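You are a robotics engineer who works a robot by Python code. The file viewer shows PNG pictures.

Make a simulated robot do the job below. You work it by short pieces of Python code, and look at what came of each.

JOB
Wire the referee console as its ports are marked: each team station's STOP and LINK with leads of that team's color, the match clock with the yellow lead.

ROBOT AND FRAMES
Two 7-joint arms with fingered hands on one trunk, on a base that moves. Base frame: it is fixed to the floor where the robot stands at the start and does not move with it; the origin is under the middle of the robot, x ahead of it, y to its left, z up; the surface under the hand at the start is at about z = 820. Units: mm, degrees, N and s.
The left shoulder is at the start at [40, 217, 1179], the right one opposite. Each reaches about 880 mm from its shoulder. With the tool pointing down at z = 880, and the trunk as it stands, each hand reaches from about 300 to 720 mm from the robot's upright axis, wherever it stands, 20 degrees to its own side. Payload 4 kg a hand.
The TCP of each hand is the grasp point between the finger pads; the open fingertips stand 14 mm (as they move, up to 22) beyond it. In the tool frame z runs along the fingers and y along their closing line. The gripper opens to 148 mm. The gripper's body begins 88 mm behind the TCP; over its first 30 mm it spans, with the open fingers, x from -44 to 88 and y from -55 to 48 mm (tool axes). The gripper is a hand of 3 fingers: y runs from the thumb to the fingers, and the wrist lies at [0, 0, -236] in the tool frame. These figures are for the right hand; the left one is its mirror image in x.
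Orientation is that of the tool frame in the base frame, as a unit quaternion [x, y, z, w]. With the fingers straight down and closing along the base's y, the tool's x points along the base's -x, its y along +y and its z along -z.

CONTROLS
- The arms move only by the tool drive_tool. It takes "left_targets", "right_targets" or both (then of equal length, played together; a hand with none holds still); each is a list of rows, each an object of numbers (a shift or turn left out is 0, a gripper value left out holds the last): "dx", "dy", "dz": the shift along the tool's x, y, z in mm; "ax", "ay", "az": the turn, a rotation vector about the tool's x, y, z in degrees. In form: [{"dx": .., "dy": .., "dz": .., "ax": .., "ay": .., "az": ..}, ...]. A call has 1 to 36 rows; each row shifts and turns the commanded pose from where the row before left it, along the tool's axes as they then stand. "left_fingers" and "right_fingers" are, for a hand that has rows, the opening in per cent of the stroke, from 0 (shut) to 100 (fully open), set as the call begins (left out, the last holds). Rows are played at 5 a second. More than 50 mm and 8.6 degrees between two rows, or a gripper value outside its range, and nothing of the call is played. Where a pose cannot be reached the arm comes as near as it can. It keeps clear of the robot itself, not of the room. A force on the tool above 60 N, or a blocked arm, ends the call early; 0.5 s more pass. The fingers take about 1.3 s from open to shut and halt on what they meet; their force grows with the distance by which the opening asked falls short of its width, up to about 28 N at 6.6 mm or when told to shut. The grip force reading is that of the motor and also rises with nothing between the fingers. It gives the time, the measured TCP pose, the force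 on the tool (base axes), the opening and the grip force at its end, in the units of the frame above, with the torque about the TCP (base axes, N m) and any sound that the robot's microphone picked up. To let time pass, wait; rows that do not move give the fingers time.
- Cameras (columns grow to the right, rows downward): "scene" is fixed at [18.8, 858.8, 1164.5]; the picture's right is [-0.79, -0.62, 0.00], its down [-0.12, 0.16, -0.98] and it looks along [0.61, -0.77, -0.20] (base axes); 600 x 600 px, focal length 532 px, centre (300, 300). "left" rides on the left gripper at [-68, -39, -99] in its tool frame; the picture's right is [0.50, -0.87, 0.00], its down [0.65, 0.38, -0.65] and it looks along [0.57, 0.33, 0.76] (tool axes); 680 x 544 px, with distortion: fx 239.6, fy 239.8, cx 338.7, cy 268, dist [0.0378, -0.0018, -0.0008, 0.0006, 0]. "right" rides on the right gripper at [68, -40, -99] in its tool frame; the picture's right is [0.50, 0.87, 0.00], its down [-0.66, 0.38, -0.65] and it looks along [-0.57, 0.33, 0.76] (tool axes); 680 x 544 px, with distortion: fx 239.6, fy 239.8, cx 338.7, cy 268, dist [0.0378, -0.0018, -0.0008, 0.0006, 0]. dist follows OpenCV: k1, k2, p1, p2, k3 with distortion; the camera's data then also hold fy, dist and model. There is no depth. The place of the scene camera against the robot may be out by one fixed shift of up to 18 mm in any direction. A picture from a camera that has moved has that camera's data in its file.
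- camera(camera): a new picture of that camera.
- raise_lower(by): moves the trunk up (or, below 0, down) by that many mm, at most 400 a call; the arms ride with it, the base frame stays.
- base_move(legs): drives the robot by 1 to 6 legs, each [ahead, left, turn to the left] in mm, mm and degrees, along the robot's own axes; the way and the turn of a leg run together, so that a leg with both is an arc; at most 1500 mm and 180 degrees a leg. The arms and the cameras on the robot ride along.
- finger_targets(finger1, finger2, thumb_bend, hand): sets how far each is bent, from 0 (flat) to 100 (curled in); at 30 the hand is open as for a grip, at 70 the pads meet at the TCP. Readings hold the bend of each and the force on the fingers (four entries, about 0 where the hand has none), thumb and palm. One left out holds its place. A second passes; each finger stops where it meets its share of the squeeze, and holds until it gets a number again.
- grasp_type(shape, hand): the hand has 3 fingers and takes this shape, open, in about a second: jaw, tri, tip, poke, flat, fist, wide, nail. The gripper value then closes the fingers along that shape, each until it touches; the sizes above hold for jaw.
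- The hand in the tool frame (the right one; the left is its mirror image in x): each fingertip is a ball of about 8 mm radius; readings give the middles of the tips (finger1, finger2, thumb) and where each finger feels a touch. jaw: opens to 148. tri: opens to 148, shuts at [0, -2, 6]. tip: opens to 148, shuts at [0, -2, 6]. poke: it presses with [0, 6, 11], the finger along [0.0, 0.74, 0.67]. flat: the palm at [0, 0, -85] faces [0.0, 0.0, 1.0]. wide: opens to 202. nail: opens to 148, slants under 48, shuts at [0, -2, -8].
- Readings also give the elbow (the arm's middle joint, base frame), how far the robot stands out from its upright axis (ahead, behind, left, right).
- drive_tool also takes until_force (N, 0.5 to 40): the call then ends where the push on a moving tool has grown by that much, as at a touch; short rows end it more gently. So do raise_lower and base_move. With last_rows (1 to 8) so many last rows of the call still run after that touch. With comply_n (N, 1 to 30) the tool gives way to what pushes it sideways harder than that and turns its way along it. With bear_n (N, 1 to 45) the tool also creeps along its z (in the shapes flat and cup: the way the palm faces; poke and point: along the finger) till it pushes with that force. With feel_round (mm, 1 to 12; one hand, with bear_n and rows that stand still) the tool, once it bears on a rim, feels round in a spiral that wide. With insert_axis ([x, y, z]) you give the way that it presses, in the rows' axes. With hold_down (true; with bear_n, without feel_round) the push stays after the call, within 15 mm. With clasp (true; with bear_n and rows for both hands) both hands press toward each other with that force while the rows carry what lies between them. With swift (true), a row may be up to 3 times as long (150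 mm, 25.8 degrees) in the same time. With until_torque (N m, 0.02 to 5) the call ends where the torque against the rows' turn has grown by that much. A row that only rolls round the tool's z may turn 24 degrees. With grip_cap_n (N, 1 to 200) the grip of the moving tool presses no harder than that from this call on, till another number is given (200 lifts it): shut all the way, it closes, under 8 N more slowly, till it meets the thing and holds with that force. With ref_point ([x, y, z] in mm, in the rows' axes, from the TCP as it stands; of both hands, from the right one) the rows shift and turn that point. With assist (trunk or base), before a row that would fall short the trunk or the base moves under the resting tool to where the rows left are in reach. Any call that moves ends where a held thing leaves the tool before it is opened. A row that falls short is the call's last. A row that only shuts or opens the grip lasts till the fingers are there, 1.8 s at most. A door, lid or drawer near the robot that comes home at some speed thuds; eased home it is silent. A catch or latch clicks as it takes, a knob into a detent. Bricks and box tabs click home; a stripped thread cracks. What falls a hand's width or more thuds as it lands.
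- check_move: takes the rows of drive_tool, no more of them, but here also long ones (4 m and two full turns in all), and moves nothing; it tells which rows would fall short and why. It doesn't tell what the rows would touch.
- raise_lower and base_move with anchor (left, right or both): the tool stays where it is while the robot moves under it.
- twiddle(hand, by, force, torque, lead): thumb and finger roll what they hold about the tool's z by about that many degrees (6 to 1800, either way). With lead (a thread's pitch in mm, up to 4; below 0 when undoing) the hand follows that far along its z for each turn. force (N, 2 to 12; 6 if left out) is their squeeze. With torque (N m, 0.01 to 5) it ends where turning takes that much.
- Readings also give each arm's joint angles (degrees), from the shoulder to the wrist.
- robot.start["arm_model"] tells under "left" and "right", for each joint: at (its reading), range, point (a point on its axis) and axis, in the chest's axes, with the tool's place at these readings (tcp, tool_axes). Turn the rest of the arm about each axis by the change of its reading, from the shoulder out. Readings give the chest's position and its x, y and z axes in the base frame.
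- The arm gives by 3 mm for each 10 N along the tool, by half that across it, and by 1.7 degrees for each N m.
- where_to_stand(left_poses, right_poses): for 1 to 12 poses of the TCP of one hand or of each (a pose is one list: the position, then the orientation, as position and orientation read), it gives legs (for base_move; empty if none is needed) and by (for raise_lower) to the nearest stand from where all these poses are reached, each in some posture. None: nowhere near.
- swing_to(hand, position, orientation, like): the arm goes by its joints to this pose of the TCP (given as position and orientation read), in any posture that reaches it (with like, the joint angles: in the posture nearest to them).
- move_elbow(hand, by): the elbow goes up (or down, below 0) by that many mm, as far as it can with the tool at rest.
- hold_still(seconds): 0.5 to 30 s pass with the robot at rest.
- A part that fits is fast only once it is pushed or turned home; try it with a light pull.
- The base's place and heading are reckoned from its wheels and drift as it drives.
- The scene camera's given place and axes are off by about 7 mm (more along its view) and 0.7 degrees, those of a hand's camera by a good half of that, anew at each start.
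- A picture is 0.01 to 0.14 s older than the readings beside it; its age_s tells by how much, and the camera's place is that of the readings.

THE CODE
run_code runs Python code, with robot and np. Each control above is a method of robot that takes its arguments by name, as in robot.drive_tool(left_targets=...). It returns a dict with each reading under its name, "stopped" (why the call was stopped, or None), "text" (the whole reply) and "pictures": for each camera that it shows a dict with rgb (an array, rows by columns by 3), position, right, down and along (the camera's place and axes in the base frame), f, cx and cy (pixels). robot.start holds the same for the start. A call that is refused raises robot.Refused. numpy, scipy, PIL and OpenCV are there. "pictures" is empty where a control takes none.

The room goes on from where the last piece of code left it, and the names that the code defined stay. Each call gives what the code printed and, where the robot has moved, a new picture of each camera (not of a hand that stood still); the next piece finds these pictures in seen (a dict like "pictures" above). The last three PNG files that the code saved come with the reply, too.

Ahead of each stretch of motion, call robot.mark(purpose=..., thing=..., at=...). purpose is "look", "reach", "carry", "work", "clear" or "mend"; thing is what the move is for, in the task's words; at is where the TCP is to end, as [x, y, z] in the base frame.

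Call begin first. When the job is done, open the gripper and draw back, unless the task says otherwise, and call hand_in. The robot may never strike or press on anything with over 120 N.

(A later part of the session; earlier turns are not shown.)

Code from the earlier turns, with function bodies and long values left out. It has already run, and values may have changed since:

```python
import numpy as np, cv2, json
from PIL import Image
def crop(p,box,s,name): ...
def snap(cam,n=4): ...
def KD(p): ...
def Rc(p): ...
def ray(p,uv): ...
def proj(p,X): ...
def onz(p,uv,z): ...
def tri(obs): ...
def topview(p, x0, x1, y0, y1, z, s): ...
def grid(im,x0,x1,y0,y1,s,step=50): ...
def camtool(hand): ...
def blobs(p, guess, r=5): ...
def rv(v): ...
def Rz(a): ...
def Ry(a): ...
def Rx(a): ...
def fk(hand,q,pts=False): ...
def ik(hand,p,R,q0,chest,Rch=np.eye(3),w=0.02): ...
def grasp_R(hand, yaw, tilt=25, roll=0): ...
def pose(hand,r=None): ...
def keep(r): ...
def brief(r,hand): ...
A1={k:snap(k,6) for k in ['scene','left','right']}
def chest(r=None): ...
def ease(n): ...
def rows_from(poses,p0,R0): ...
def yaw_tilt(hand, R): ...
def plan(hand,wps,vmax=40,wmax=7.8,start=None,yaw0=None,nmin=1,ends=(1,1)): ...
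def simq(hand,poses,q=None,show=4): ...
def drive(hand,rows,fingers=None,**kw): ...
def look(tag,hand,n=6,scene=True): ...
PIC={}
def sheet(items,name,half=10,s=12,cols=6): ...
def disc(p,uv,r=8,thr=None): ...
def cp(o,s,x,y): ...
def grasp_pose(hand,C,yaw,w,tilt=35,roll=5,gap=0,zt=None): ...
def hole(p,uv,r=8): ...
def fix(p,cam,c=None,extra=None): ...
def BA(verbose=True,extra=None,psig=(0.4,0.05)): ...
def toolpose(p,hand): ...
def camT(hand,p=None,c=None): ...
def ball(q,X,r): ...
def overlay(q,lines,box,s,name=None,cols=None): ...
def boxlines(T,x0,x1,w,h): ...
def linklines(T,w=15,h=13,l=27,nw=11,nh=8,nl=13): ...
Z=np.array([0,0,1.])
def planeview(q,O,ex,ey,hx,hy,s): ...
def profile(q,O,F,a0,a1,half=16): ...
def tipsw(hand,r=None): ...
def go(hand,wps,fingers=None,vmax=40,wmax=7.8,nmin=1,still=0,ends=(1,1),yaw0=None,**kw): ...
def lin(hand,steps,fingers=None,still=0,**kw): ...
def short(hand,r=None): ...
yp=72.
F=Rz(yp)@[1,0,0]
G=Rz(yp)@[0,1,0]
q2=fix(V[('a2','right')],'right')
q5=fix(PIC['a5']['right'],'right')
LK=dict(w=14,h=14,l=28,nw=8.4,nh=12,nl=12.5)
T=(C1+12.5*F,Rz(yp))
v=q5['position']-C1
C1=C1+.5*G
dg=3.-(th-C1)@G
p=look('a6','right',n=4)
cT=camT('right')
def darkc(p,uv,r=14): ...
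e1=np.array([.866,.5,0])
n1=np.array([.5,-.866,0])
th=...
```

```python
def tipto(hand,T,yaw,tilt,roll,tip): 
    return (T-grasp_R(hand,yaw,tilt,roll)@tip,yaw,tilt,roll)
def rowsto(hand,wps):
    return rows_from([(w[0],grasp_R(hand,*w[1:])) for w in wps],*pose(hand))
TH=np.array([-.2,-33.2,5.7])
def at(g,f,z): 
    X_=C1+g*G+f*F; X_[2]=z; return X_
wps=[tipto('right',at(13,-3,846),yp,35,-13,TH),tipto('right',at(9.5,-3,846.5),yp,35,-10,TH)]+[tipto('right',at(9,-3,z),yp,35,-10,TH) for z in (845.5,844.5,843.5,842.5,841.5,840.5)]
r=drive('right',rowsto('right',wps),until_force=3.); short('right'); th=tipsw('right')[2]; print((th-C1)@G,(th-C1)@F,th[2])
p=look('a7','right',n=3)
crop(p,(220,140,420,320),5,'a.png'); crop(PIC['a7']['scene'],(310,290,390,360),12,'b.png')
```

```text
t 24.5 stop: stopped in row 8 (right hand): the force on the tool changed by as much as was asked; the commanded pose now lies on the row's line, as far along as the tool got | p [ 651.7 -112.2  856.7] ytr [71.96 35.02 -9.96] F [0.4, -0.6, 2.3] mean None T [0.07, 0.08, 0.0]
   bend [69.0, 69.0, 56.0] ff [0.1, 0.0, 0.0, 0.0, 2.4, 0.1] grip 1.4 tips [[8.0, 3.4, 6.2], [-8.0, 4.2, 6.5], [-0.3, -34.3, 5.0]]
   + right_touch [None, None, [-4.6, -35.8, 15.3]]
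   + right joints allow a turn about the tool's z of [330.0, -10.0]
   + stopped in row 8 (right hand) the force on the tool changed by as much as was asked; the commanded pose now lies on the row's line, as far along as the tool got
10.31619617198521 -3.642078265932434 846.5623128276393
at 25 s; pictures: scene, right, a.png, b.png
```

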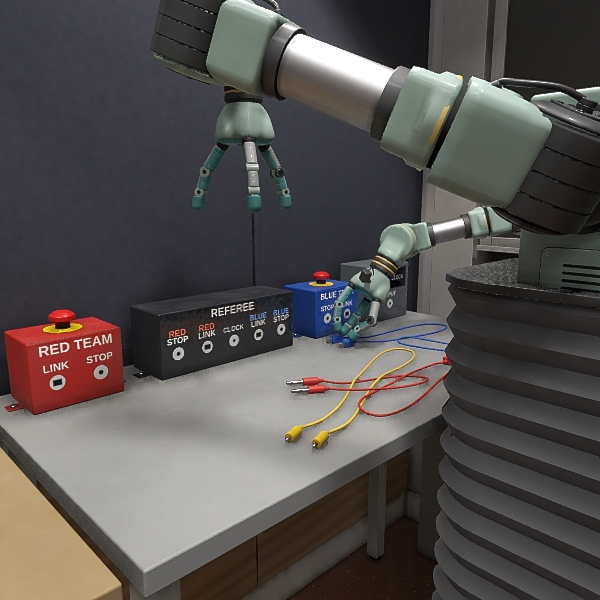

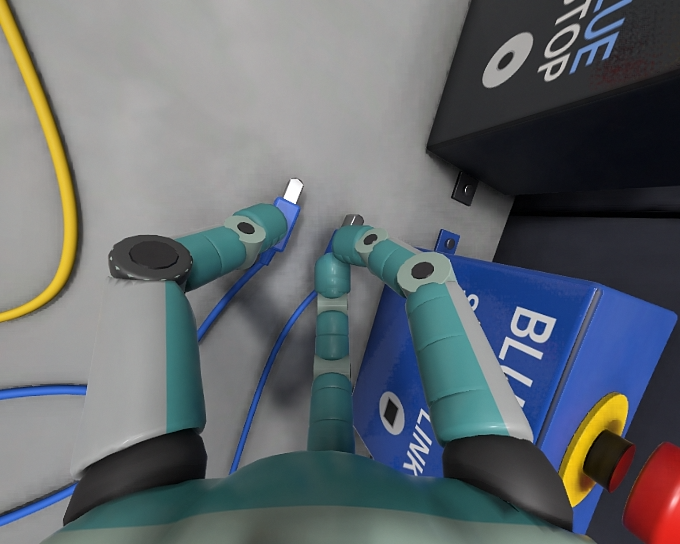

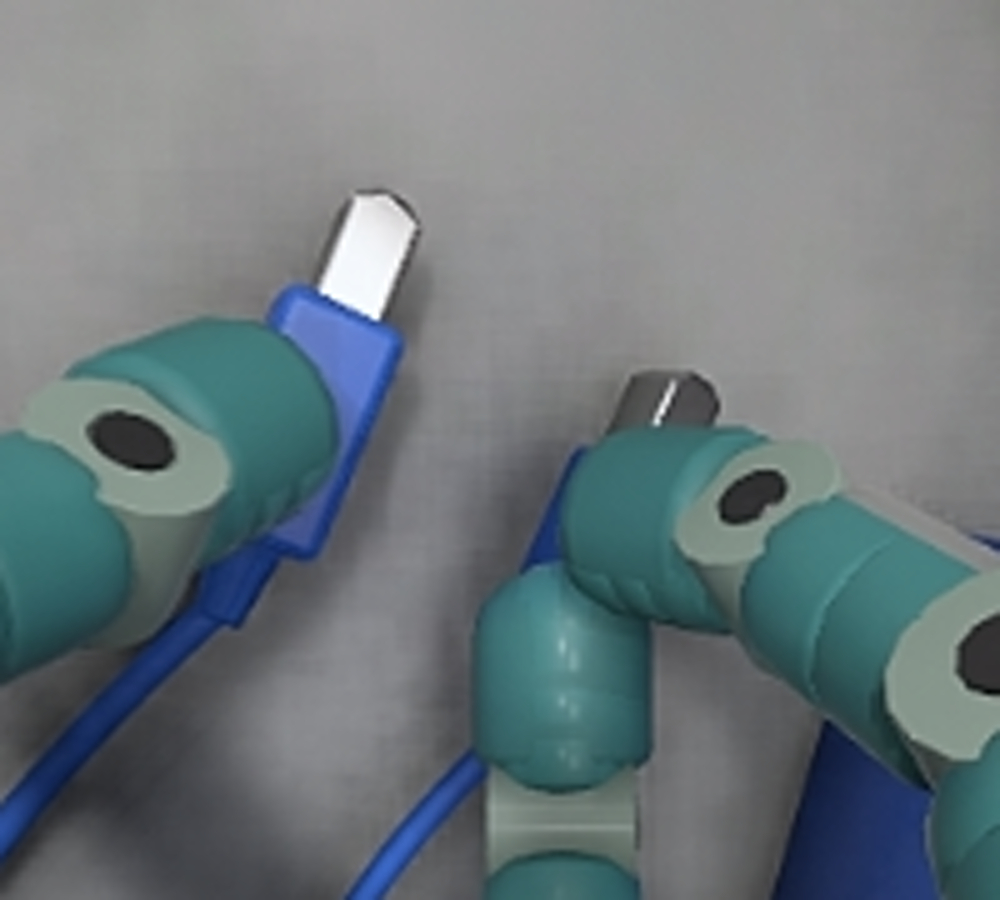

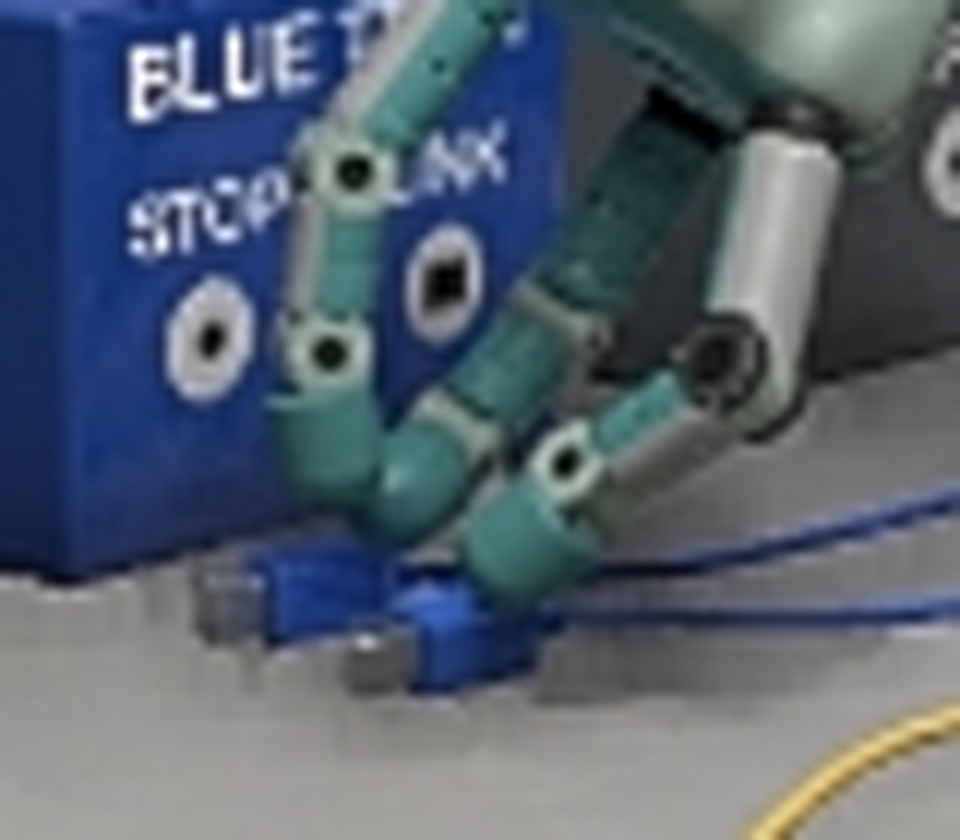

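```python
r=lin('right',[1.5*G-.7*Z,1.5*G-.8*Z,1.5*G-1*Z,1.5*G-1*Z,2.2*G-.9*Z,2.2*G-.9*Z],still=2); short('right'); th=tipsw('right')[2]; print((th-C1)@G,(th-C1)@F,th[2])
p=look('a8','right',n=3)
crop(p,(220,140,420,320),5,'a.png'); crop(PIC['a8']['scene'],(310,290,390,360),12,'b.png')
```

```text
t 26.9 stop: None | p [ 642.5 -109.2  850.9] ytr [ 72.01  35.02 -10.14] F [0.1, -0.6, -0.6] mean [-0.16, -0.14, 0.2] T [-0.02, 0.0, 0.0]
   bend [69.0, 69.0, 56.0] ff [0.1, 0.1, 0.0, 0.0, 0.0, 0.0] grip 0.0 tips [[8.0, 3.4, 6.2], [-8.0, 4.2, 6.5], [-0.3, -34.3, 5.0]]
   + right joints allow a turn about the tool's z of [330.0, -10.0]
19.96396108297485 -3.655130706274014 840.6622659163861
at 27 s; pictures: scene, right, a.png, b.png
```

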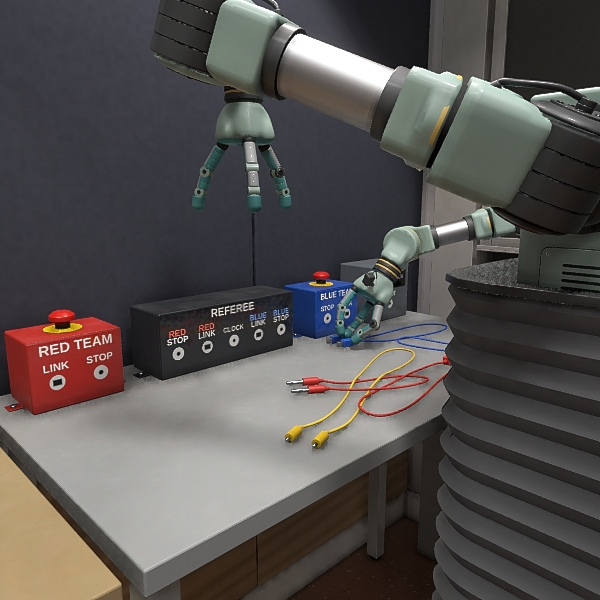

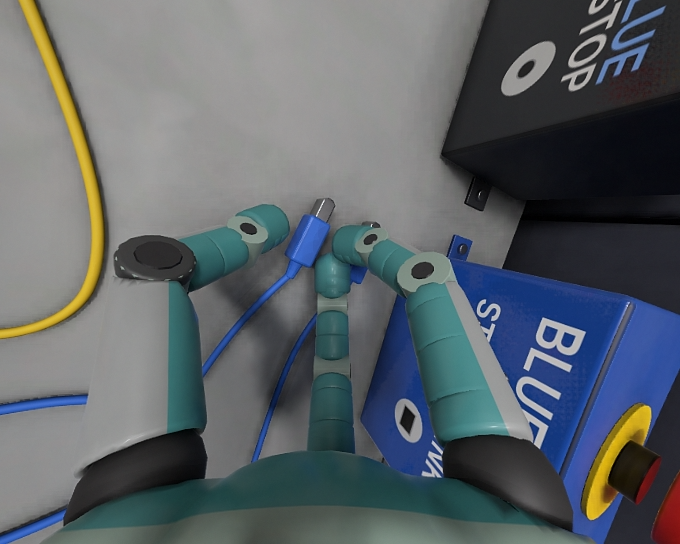

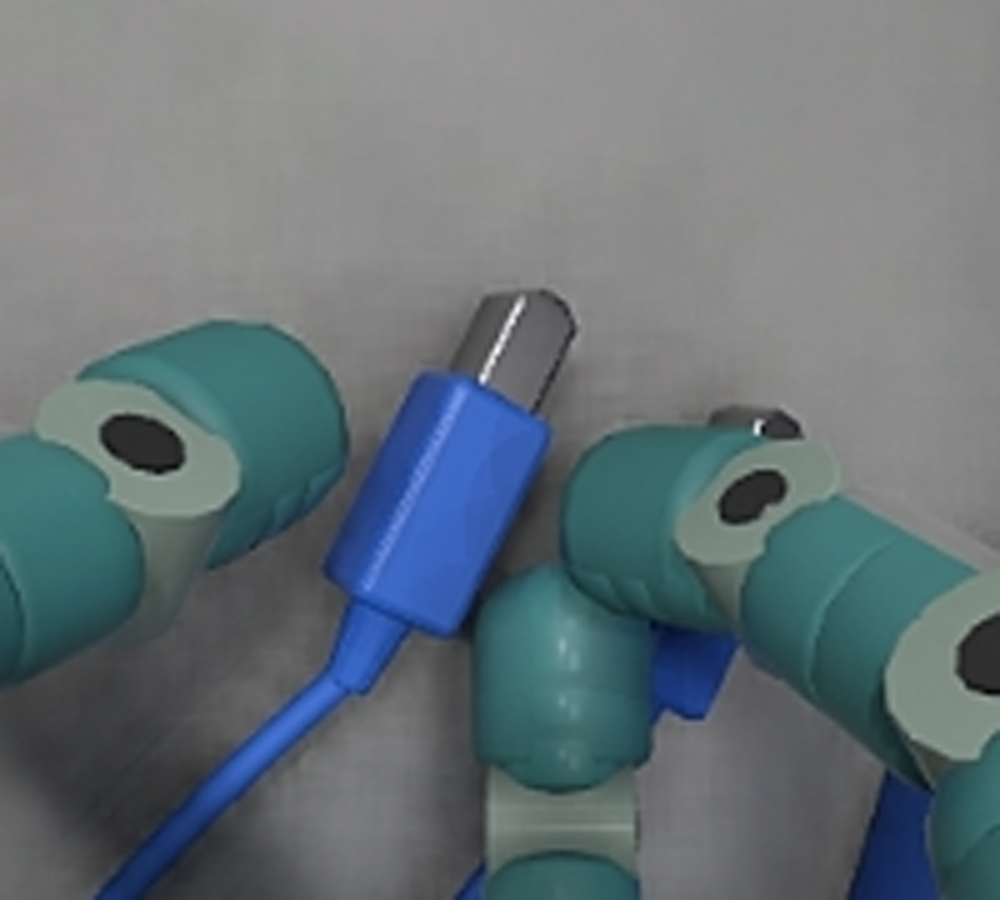

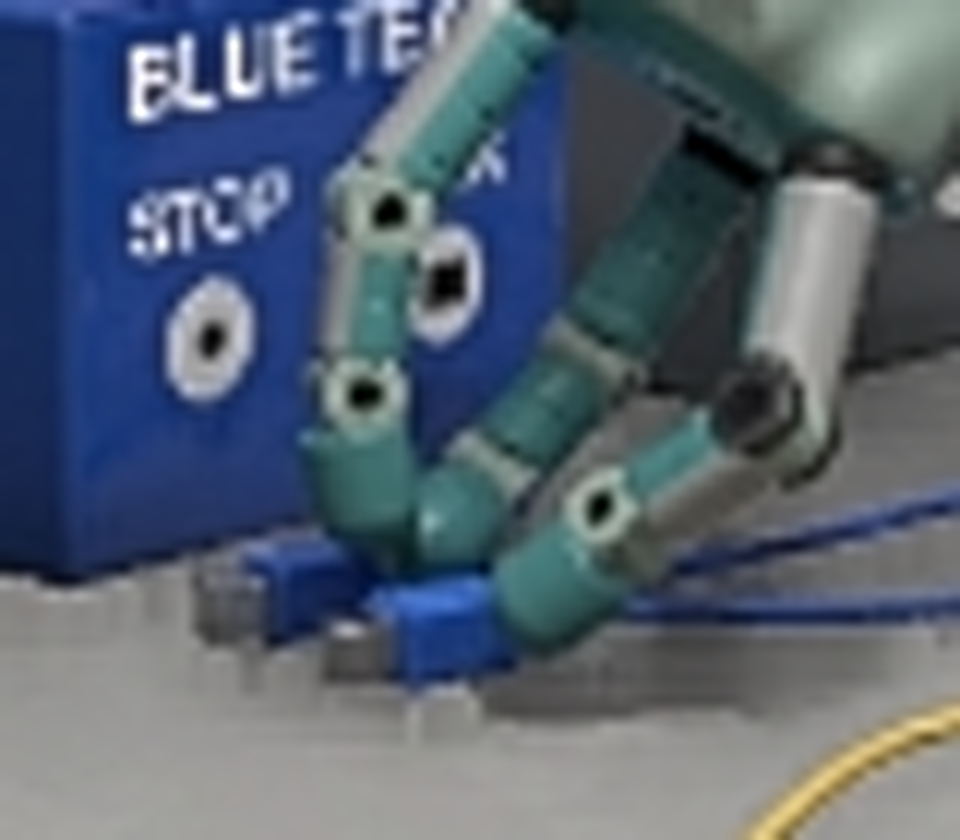

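```python
q8=fix(PIC['a8']['right'],'right')
v=q8['position']-C1; print(v@F,v@G,v[2])
Image.fromarray(np.hstack([planeview(q8,C1+7*F-4*G,-G,-F,20,35,12),planeview(q5,C1+7*F,-G,-F,20,35,12),planeview(fix(PIC['a7']['right'],'right'),C1+7*F,-G,-F,20,35,12)])).save('b.png')
Image.fromarray(np.vstack([cv2.resize(PIC[t]['scene']['rgb'][328:355,320:365],None,fx=16,fy=16,interpolation=cv2.INTER_CUBIC) for t in('a5','a7','a8')])).save('c.png')
```

```text
-5.3246748728540405 45.43251580195245 133.96817727494977
at 27 s; pictures: b.png, c.png
```

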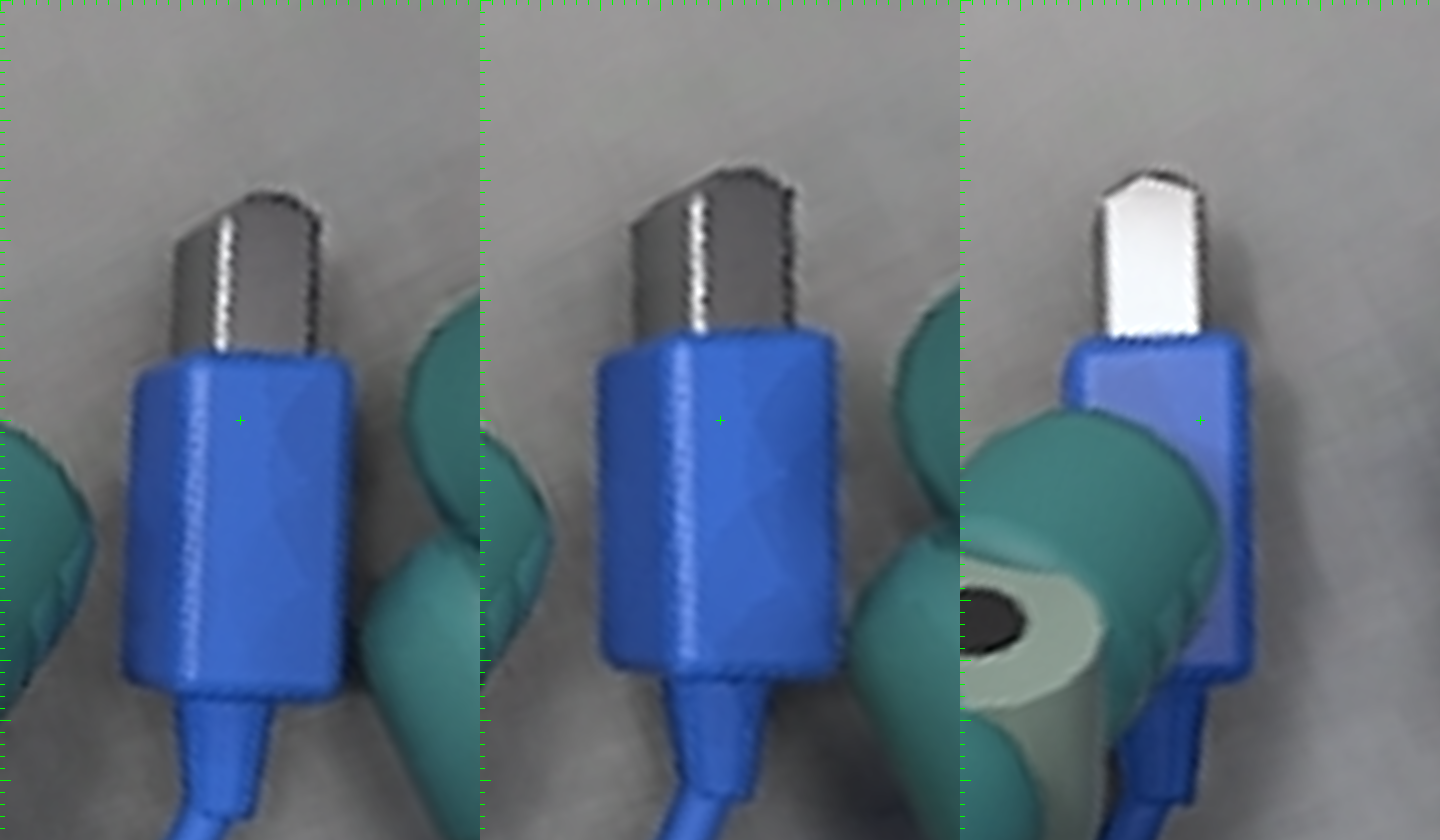

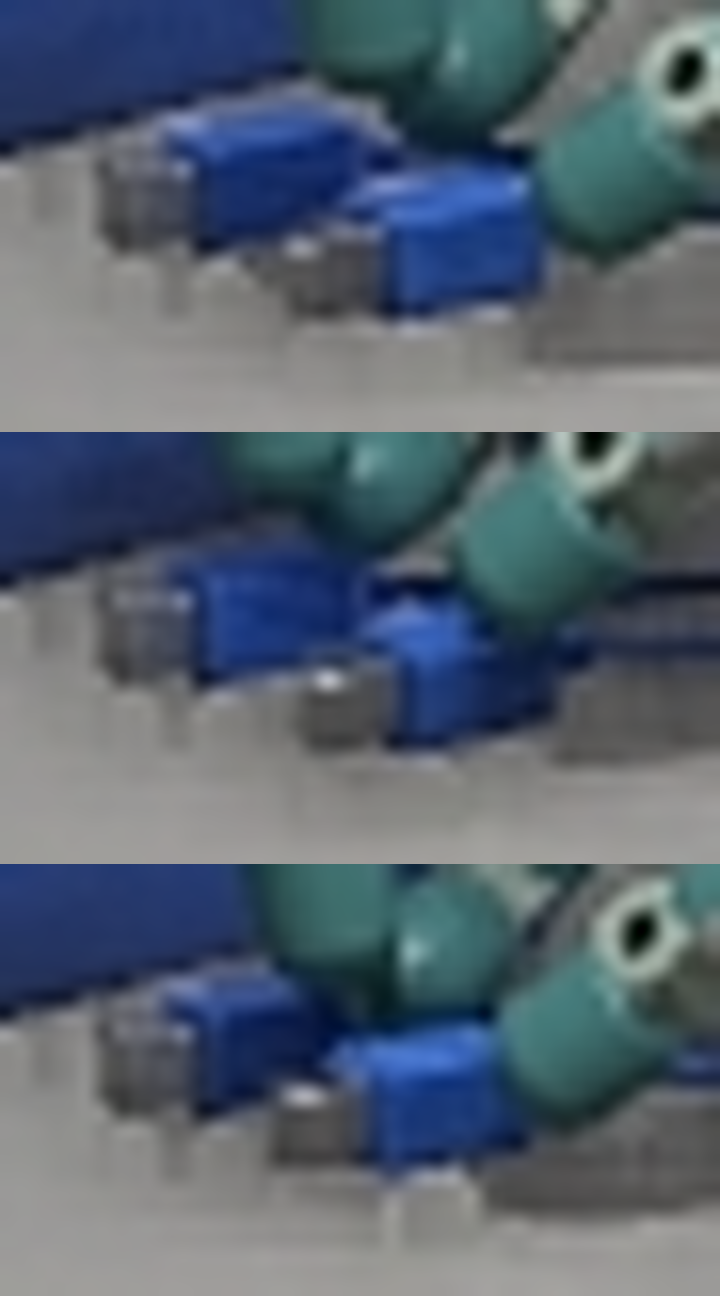

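```python
ZT=821.8; FM=np.array([0,3.8,6.3])
def grasp_pose(hand,C,yaw,w,tilt=35,roll=4.5,gap=1.5,zt=None):
    sg=-1 if hand=='right' else 1
    R=grasp_R(hand,yaw,tilt,sg*roll)
    M=np.array([C[0],C[1],(zt or ZT)+8.8+8*np.sin(np.radians(tilt))])+Rz(yaw)@[0,sg*(w/2+8+gap),0]
    return M-R@FM,R,sg*roll
Cc=C1-2.1*F-4*G; yp=70.5; F=Rz(yp)@[1,0,0]; G=Rz(yp)@[0,1,0]
P,R,ro=grasp_pose('right',Cc-4.5*F,yp,14); print(P,pose('right')[0])
robot.mark(purpose='reach',thing='blue LINK lead, first plug',at=[float(a) for a in P])
wps=[(P+9*Z,yp,35,-7),(P+5*Z,yp,35,ro)]+[(P+z*Z,yp,35,ro) for z in (3,1.5,.3,-.8,-1.8,-2.8)]
r=drive('right',rowsto('right',wps),until_force=2.5); short('right'); print(tipsw('right'))
p=look('a9','right',n=3)
crop(p,(220,140,420,320),5,'a.png'); crop(PIC['a9']['scene'],(310,290,390,360),12,'b.png')
```

```text
[ 644.08 -114.19  840.04] [ 642.5 -109.2  850.9]
t 28.9 stop: None | p [ 642.5 -113.9  838.2] ytr [70.51 35.04 -4.66] F [-0.3, -0.3, 1.8] mean None T [-0.01, 0.03, 0.02]
   bend [69.0, 70.0, 56.0] ff [0.0, 0.1, 0.0, 0.0, 0.7, 0.0] grip 0.5 tips [[8.0, 3.4, 6.2], [-6.8, 3.9, 5.5], [-0.3, -34.3, 5.0]]
   + right_touch [None, None, [-5.5, -36.8, 14.6]]
   + right joints allow a turn about the tool's z of [360.0, -10.0]
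[[ 649.1  -105.51  837.99]
 [ 646.   -117.7   830.14]
 [ 611.47 -100.14  831.16]]
at 29 s; pictures: scene, right, a.png, b.png
```

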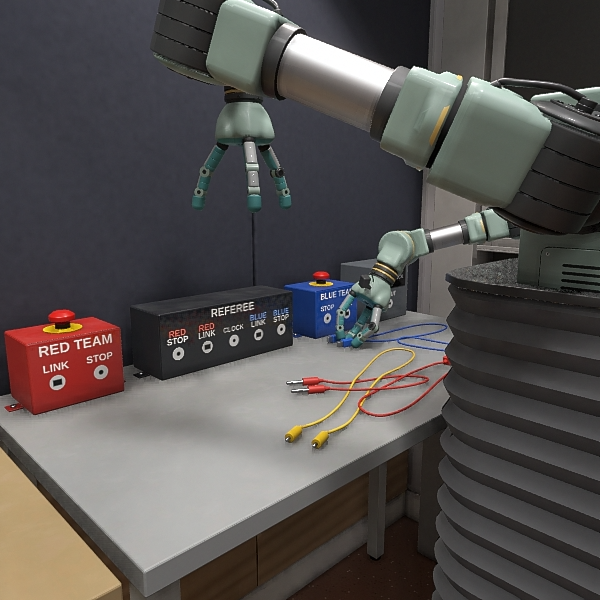

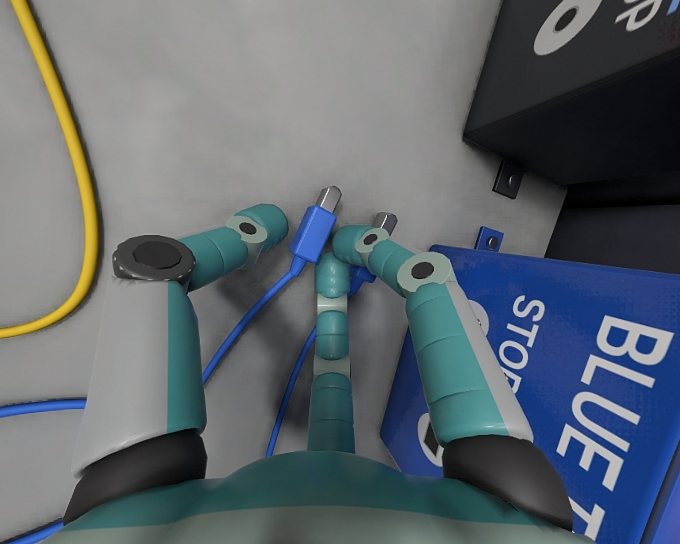

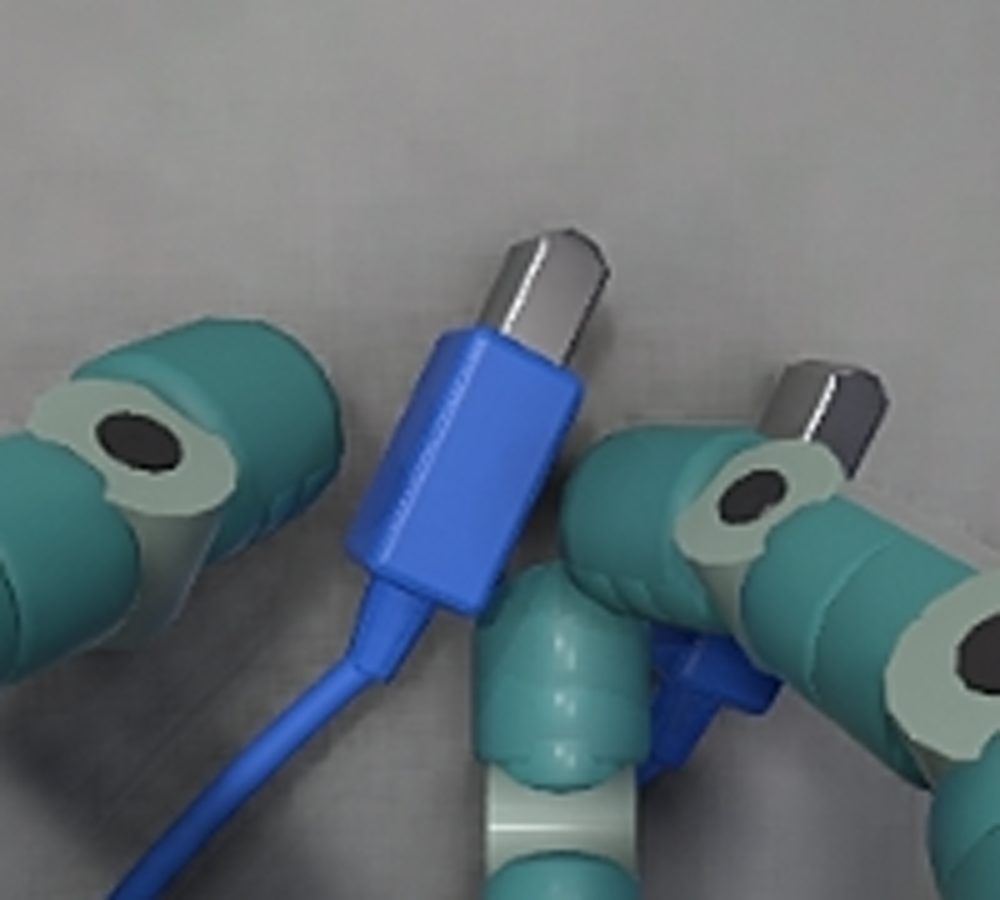

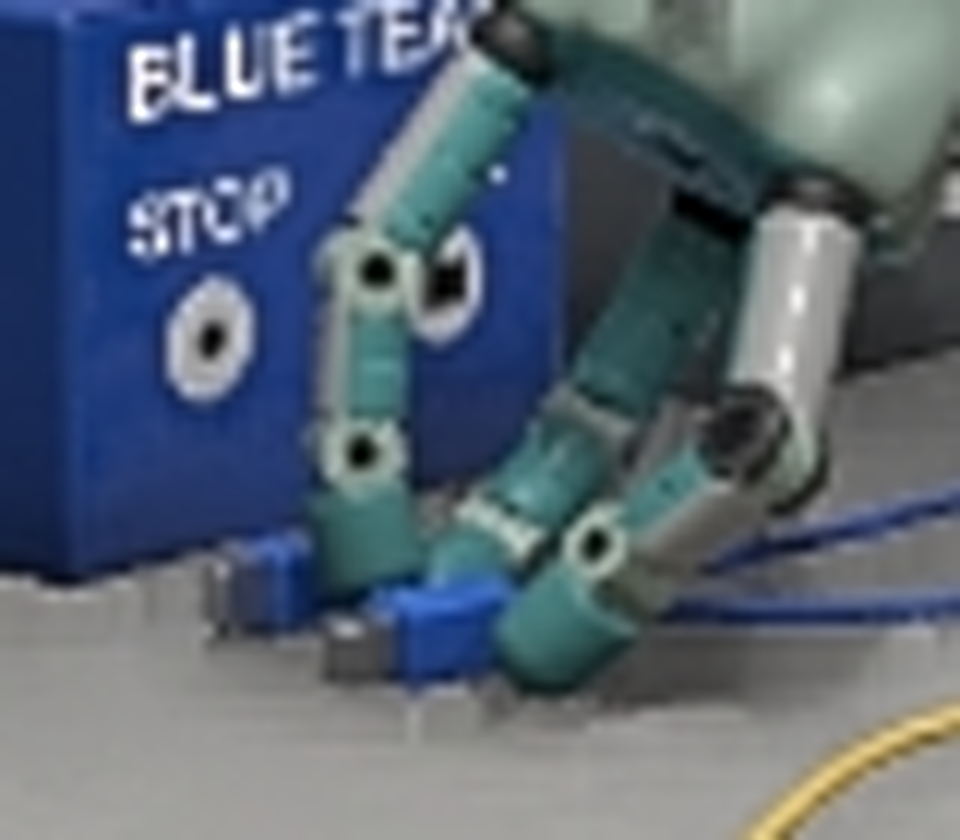

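```python
r=lin('right',[.5*Z]); 
r=keep(robot.finger_targets(thumb_bend=72,hand='right')); short('right'); print(tipsw('right'))
p=look('a10','right',n=3)
crop(p,(220,140,420,320),5,'a.png'); crop(PIC['a10']['scene'],(310,290,390,360),12,'b.png')
```

```text
t 30.6 stop: None | p [ 642.8 -113.9  839.7] ytr [70.41 35.01 -4.46] F [-1.8, 0.8, 4.7] mean [-1.32, -0.01, 2.96] T [0.06, 0.11, 0.05]
   bend [69.0, 70.0, 64.0] ff [0.0, 0.1, 0.0, 0.0, 4.5, 0.0] grip 2.1 tips [[8.0, 3.4, 6.2], [-6.8, 3.9, 5.5], [-0.3, -23.6, 8.5]]
   + right_touch [None, None, [-4.1, -26.3, 17.5]]
[[ 649.42 -105.52  839.48]
 [ 646.27 -117.7   831.62]
 [ 622.71 -101.83  830.75]]
at 31 s; pictures: scene, right, a.png, b.png
```

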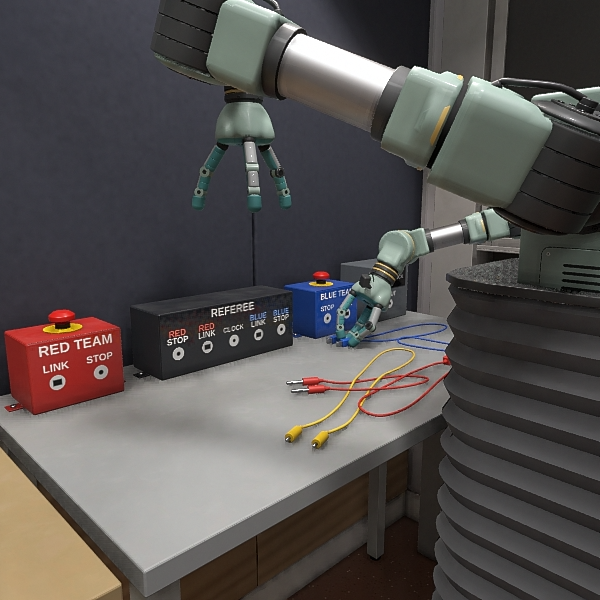

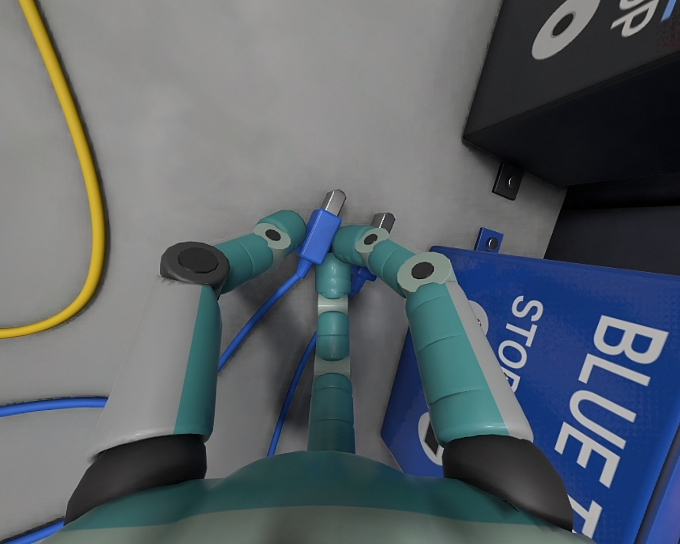

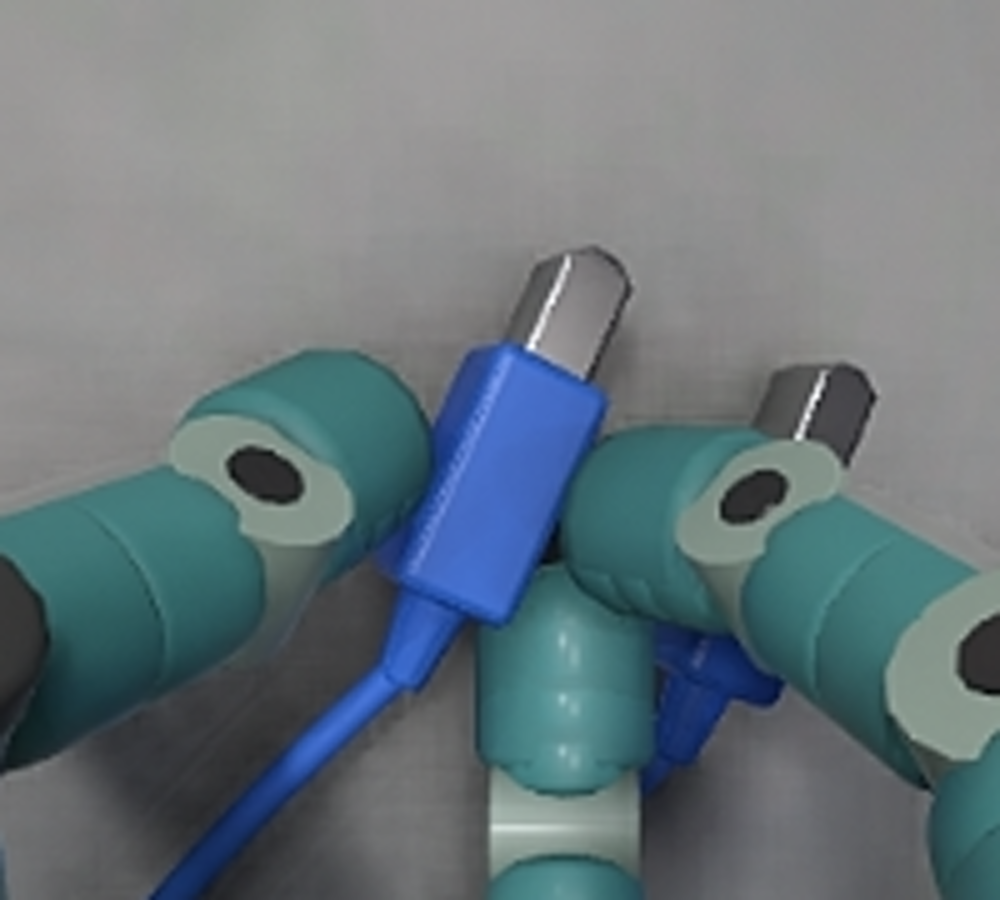

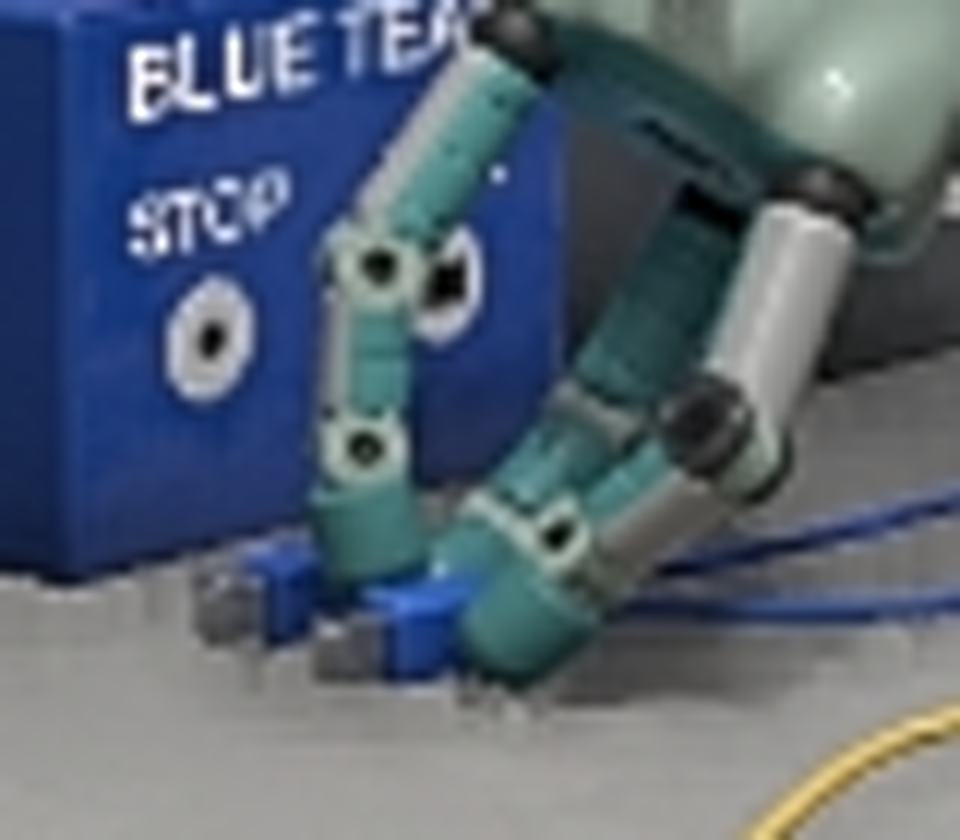

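```python
r=lin('right',[2*Z],still=2); short('right')
if r['right_finger forces'][0]+r['right_finger forces'][1]<5:
    r=keep(robot.finger_targets(thumb_bend=75,hand='right')); short('right')
print(tipsw('right'))
p=look('a11','right',n=3)
crop(p,(220,140,420,320),5,'a.png'); crop(PIC['a11']['scene'],(310,290,390,360),12,'b.png')
```

```text
t 31.8 stop: None | p [ 643.7 -113.8  839.3] ytr [70.32 35.03 -4.43] F [-0.1, -0.3, 0.9] mean [-0.07, 0.25, 0.25] T [0.02, 0.01, 0.03]
   bend [70.0, 70.0, 64.0] ff [0.0, 0.1, 0.0, 0.0, 1.3, 0.1] grip 0.8 tips [[6.7, 3.7, 6.3], [-6.8, 3.9, 5.5], [-0.3, -23.6, 8.5]]
   + right_touch [None, None, [-2.1, -21.9, 12.8]]
   + right joints allow a turn about the tool's z of [360.0, -10.0]
t 33.0 stop: None | p [ 643.9 -114.   839.8] ytr [70.41 35.01 -4.46] F [0.1, -0.7, 1.1] mean [-0.21, -0.04, 0.55] T [0.03, 0.01, -0.01]
   bend [70.0, 70.0, 67.0] ff [9.5, 11.1, 0.0, 0.0, 18.7, 0.0] grip 20.0 tips [[8.3, 4.6, 5.8], [-6.7, 3.1, 5.7], [-0.4, -20.8, 9.4]]
   + right_touch [[7.3, -0.8, 8.9], [-5.6, -2.0, 5.9], [0.1, -15.9, 9.4]]
[[ 651.61 -106.    840.17]
 [ 646.69 -117.35  831.55]
 [ 626.64 -102.48  830.28]]
at 33 s; pictures: scene, right, a.png, b.png
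```

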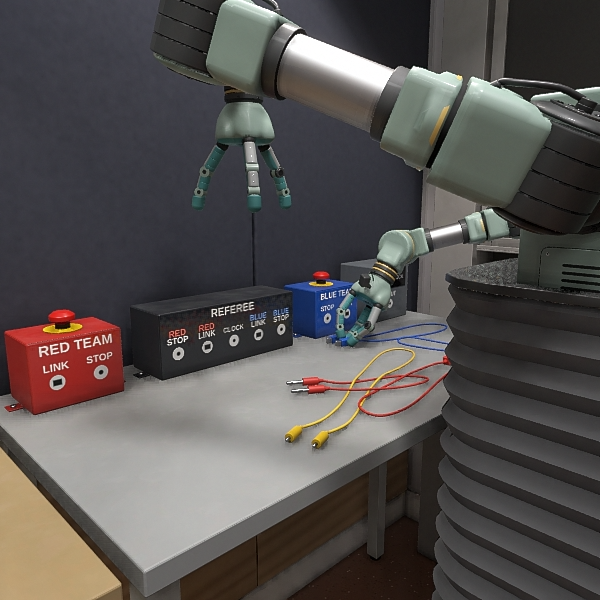

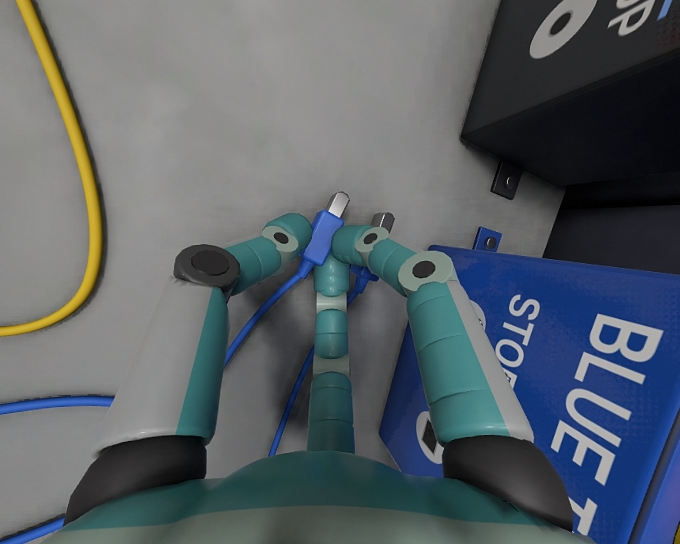

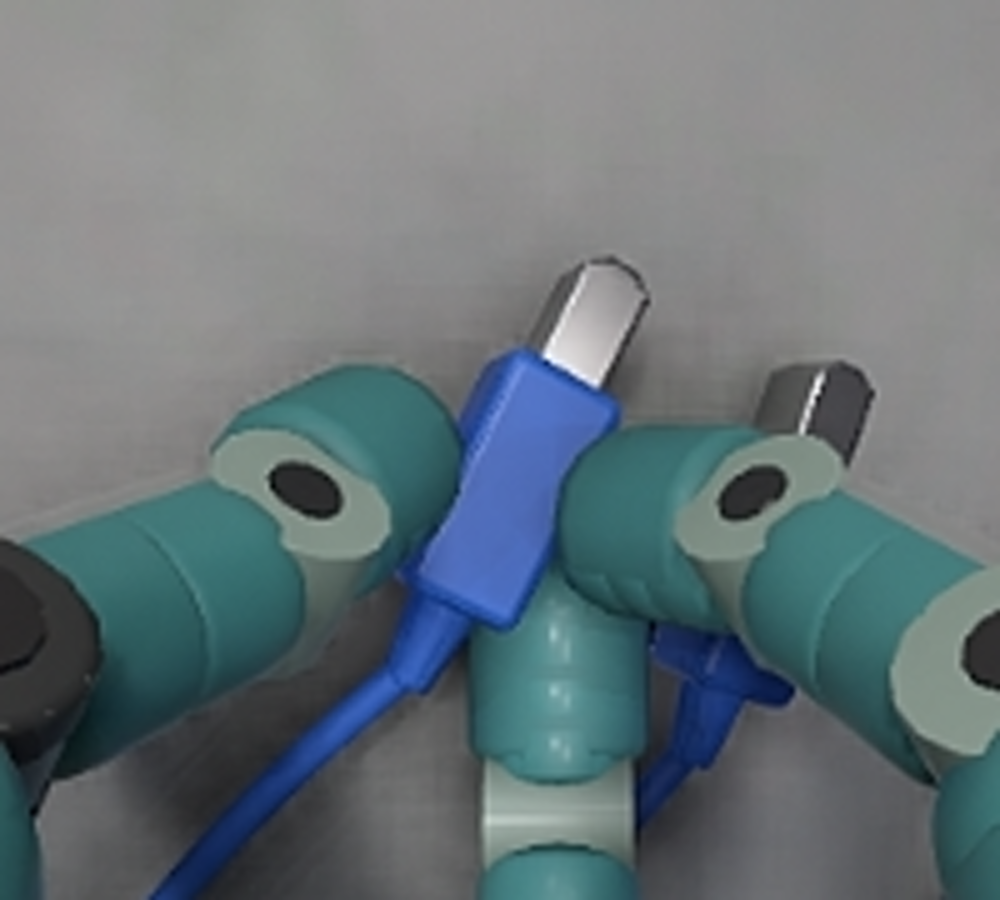

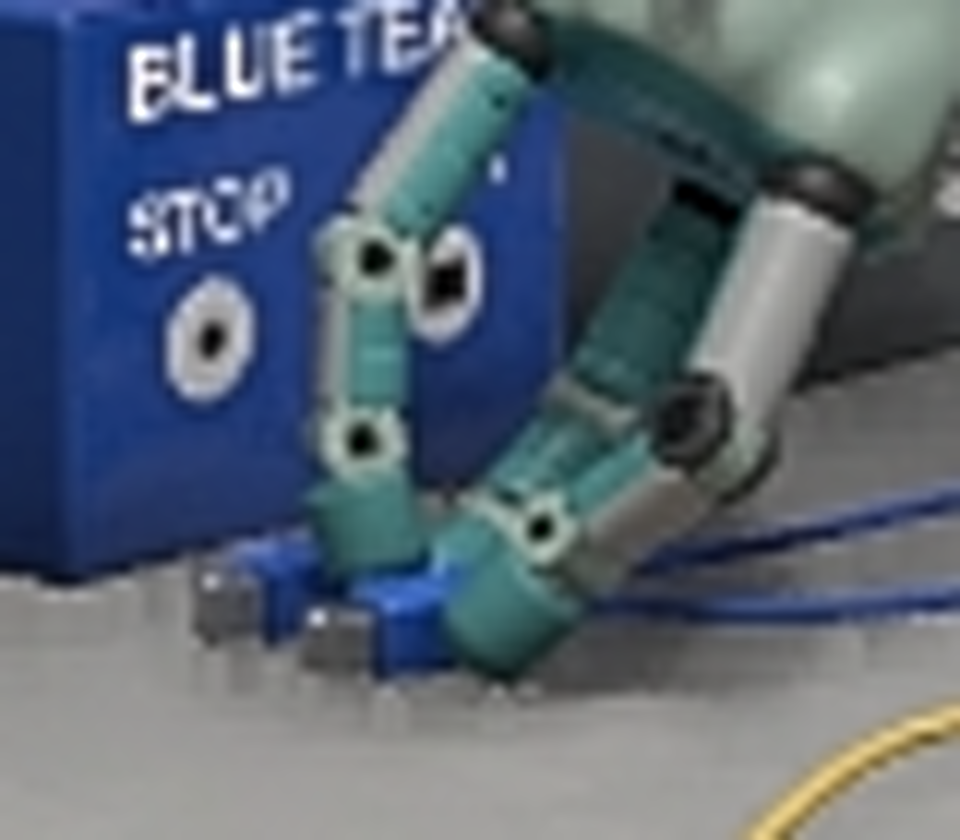

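```python
ZT=820.8
p0,_=pose('right')
robot.mark(purpose='carry',thing='blue LINK plug, to clear table for its quarter roll',at=[645,5,840])
r=go('right',[(p0+[-2,3,22],70,35,-4.5),([640,-50,878],45,35,-4.5),([645,3,858],21,35,-4.5),([645,5,845],20,35,-4.5)],vmax=20,wmax=6)
short('right')
p=look('a12','right',n=3)
crop(p,(220,140,420,320),5,'a.png'); crop(PIC['a12']['scene'],(240,280,440,390),6,'b.png')
```

```text
t 36.6 stop: None | p [644.2   5.5 845.5] ytr [20.31 35.   -4.27] F [-0.8, 0.5, -0.4] mean None T [0.01, 0.01, 0.01]
   bend [70.0, 70.0, 66.0] ff [9.3, 10.9, 0.0, 0.0, 18.9, 0.0] grip 19.4 tips [[9.0, 2.8, 5.8], [-5.1, 3.3, 5.9], [0.0, -21.1, 11.0]]
   + right_touch [[7.0, -1.3, 9.4], [-6.3, -2.0, 6.9], [-0.3, -16.8, 9.2]]
   + right joints allow a turn about the tool's z of [240.0, -180.0]
at 37 s; pictures: scene, right, a.png, b.png
```

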